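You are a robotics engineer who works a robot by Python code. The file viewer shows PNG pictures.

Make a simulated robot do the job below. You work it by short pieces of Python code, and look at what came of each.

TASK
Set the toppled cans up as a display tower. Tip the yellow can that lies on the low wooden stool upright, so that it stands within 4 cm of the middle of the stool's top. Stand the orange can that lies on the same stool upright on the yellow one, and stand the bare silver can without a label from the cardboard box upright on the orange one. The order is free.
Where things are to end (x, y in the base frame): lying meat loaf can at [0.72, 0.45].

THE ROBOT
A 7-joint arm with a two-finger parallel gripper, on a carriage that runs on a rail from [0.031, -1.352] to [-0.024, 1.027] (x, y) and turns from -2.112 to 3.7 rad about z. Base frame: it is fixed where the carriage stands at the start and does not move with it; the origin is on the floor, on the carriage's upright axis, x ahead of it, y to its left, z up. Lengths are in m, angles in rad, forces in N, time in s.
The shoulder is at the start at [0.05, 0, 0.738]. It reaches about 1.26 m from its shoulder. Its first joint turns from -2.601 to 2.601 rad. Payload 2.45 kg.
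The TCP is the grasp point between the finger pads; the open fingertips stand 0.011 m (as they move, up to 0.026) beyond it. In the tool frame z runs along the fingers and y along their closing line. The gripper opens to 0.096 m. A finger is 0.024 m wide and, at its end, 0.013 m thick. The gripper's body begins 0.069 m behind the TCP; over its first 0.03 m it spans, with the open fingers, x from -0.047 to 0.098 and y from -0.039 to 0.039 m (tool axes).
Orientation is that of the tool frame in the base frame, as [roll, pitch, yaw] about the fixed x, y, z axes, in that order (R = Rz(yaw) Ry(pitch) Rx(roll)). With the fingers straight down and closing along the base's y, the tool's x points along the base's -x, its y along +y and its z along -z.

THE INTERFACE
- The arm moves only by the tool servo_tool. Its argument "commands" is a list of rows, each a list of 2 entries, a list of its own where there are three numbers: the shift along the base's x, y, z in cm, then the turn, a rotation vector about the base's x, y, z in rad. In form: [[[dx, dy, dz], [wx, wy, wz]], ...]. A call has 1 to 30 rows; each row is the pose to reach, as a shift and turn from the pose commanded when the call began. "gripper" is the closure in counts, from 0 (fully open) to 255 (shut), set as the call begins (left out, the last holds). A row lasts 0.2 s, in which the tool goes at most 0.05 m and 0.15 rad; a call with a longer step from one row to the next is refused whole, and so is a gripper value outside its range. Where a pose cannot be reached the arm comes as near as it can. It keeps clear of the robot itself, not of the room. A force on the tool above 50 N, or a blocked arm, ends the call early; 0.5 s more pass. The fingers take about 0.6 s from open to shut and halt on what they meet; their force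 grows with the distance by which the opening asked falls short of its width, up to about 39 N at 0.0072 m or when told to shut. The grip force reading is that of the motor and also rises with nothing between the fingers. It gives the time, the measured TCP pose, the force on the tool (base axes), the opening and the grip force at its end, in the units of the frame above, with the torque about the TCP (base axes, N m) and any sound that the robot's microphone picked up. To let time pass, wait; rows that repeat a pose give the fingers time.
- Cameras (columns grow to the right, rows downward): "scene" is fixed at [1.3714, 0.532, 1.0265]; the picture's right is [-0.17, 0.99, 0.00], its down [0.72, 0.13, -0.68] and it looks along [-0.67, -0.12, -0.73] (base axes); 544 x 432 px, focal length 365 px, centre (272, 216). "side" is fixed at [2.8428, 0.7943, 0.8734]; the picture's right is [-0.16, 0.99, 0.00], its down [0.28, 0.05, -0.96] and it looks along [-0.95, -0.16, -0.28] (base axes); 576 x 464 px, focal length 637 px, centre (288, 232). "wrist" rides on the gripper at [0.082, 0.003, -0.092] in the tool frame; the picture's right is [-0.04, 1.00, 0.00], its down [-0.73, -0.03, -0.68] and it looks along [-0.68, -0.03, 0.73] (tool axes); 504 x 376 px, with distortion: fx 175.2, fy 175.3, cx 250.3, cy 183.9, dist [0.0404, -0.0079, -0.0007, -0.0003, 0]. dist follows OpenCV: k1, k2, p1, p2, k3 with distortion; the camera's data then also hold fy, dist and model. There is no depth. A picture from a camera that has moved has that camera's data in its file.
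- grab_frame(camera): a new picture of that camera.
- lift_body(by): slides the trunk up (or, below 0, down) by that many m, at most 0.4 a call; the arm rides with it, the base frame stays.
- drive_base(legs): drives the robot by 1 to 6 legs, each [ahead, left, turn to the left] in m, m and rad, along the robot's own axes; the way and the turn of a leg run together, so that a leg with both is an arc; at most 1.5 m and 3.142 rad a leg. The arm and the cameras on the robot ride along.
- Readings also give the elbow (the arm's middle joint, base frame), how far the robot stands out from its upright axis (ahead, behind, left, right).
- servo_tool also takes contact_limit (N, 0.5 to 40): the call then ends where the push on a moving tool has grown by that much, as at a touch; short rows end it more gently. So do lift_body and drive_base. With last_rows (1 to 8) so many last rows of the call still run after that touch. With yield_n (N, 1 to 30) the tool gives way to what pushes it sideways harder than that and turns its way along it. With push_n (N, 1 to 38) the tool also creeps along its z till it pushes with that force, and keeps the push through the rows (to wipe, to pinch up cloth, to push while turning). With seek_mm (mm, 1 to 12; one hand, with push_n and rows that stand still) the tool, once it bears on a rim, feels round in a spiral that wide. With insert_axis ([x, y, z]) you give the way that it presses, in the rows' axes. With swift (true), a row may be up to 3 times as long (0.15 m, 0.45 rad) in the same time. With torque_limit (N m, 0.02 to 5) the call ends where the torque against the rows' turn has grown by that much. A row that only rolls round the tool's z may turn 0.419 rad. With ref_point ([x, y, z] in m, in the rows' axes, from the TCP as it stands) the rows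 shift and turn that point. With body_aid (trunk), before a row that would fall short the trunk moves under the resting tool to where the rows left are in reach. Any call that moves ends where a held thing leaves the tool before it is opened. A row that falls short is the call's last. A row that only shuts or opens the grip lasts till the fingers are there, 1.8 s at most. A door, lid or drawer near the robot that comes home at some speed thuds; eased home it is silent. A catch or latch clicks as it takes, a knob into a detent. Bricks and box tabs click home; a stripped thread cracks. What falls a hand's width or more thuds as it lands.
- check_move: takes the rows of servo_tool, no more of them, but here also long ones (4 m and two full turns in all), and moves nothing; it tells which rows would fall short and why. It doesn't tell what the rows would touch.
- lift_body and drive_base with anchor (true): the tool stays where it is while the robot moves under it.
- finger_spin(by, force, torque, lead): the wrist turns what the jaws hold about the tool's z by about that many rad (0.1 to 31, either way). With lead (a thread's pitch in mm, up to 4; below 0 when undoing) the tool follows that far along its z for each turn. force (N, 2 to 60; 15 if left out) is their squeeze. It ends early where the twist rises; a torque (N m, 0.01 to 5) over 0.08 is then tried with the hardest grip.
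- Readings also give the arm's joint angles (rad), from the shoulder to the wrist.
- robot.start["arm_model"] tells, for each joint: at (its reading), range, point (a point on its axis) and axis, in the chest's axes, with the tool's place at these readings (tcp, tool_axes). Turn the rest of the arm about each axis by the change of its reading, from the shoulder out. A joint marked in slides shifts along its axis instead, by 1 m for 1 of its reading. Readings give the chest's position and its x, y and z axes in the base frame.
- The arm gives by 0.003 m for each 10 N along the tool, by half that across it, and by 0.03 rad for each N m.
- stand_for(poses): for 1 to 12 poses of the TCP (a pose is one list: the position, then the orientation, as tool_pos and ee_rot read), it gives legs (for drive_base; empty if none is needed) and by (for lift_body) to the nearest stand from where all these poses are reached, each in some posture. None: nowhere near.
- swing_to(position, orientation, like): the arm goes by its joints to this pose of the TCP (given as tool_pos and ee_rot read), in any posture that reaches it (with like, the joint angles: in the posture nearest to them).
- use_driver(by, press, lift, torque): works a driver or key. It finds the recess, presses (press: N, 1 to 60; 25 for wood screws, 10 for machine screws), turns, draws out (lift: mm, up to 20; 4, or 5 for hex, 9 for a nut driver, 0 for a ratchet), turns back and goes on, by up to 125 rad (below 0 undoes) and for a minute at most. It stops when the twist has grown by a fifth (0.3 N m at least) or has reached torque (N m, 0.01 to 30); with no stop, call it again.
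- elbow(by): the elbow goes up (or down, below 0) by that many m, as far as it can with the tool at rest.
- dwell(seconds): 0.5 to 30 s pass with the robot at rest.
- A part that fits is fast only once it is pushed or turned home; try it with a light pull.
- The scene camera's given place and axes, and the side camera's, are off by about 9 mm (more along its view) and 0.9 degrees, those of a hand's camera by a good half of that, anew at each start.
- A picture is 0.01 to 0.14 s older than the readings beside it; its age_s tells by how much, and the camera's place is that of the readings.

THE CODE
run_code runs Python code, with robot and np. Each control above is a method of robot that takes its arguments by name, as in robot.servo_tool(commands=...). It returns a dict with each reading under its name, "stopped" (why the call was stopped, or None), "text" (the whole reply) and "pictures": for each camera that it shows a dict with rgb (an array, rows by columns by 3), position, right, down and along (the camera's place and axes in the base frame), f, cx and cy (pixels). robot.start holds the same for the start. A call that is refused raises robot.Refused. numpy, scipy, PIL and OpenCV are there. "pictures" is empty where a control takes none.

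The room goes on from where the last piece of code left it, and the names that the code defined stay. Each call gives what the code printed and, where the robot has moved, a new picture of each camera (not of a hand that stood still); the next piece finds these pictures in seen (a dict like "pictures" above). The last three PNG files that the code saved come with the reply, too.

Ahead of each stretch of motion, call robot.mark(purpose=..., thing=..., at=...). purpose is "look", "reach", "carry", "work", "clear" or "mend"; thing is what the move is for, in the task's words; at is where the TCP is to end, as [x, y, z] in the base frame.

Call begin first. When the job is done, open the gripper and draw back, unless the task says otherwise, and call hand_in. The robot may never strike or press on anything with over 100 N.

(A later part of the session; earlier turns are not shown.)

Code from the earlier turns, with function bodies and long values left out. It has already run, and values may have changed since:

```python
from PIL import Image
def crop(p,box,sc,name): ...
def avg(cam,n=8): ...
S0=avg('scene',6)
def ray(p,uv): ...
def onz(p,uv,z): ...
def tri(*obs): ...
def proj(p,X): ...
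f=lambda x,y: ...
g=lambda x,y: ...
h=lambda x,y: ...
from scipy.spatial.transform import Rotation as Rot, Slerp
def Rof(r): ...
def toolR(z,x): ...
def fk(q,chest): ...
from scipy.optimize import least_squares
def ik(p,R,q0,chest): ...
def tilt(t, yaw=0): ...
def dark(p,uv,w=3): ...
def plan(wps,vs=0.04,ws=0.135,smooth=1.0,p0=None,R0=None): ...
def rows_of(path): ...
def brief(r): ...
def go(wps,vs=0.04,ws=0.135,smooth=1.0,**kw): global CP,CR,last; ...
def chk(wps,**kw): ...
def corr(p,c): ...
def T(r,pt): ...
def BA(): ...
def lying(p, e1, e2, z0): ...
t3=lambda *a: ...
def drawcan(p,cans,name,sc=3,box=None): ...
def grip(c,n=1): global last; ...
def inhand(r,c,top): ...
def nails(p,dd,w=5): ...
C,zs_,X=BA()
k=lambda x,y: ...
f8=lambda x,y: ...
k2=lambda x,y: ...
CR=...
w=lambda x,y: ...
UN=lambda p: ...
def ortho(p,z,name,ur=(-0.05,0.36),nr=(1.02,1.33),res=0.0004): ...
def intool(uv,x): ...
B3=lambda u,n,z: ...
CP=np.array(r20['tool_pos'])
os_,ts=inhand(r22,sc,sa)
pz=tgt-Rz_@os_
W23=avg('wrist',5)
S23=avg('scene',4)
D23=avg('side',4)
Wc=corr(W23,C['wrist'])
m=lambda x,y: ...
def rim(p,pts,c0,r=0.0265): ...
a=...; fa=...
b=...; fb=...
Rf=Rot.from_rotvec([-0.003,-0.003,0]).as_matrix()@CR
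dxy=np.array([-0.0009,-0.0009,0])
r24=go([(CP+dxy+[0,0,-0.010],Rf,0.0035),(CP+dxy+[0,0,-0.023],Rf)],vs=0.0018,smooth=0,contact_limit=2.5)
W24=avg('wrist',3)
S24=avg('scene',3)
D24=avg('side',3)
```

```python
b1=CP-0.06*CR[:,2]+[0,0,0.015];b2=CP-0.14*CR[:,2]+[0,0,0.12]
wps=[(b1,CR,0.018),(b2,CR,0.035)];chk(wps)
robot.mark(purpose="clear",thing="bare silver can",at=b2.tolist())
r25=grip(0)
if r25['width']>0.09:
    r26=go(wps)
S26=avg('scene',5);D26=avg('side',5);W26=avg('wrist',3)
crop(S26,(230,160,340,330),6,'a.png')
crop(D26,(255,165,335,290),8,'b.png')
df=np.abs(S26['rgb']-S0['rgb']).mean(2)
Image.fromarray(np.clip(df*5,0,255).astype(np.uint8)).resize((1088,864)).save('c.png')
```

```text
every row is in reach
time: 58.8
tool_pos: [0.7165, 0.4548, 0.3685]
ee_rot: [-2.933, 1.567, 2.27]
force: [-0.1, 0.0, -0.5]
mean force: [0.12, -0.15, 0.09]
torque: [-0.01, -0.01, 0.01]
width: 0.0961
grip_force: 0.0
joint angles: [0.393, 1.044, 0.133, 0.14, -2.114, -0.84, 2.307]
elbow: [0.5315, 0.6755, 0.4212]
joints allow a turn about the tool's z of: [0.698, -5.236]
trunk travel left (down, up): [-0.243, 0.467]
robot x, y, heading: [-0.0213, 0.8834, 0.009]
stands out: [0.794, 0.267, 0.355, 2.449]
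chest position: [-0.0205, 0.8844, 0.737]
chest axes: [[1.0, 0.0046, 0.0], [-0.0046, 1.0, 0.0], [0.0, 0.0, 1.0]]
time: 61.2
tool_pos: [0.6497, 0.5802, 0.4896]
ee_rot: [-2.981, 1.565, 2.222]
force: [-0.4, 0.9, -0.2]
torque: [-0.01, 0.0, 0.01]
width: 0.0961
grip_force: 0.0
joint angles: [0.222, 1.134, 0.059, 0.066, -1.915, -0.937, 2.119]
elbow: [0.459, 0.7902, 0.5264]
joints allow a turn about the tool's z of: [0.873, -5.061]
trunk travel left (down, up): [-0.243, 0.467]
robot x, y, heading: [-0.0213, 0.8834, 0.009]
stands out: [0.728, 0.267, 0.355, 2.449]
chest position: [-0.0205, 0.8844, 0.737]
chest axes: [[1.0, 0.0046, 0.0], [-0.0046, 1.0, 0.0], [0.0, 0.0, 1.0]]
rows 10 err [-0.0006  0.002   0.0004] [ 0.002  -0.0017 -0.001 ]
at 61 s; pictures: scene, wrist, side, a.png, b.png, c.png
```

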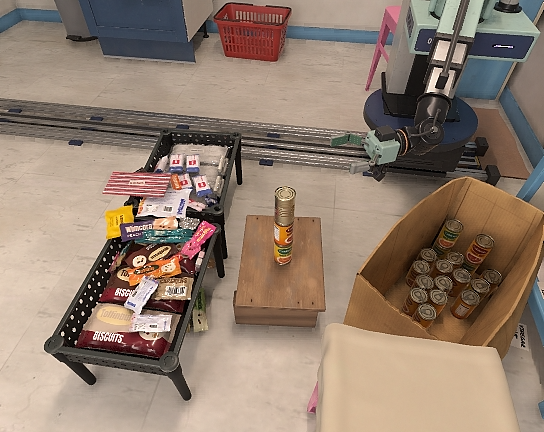

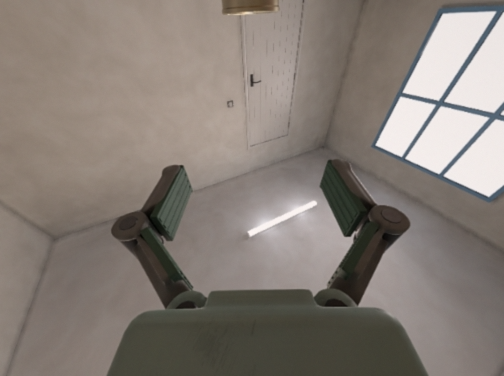

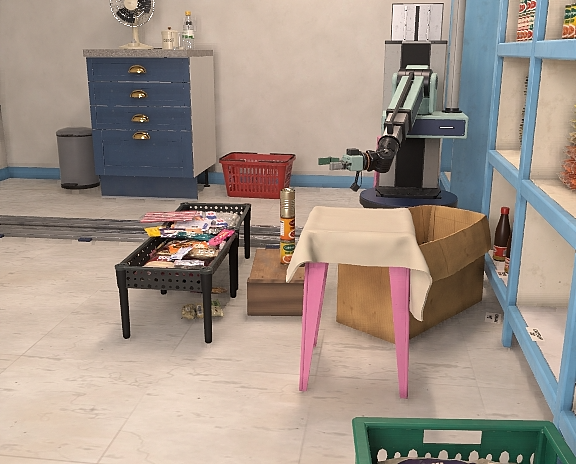

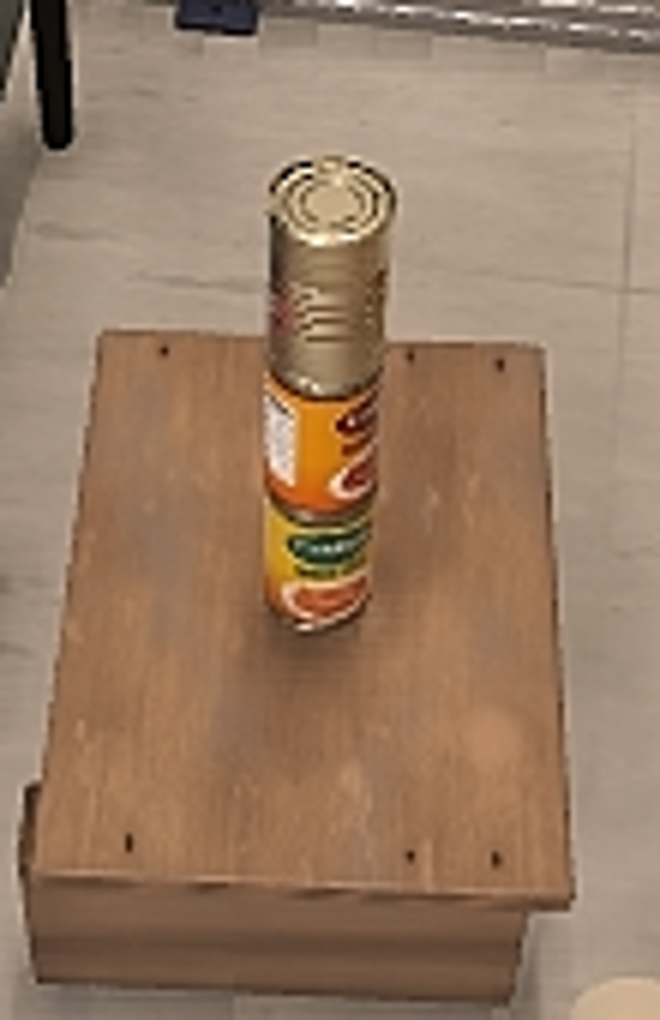

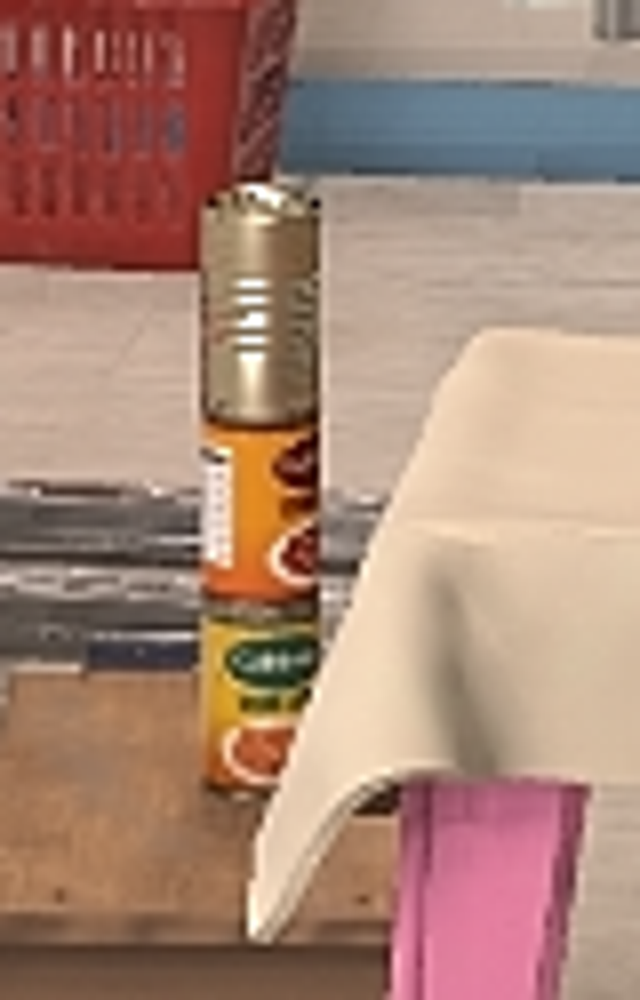

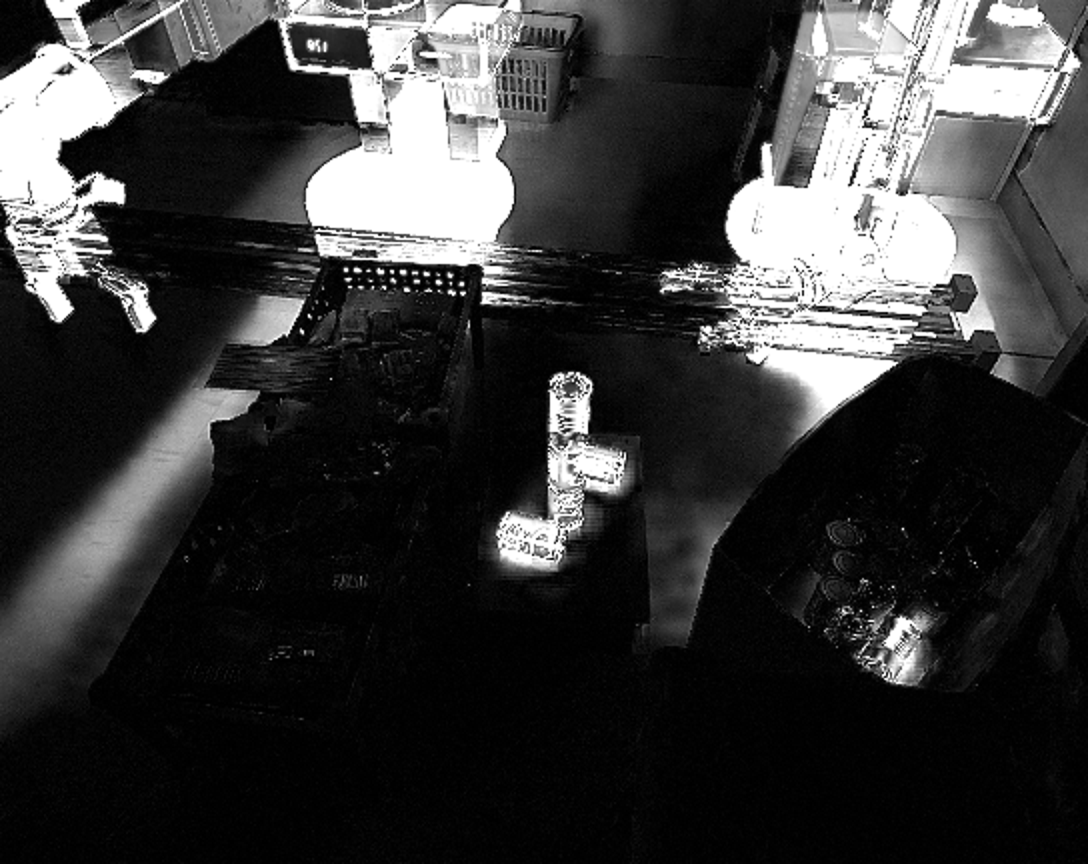

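Request:
hand_in()

```text
Handed in.
```

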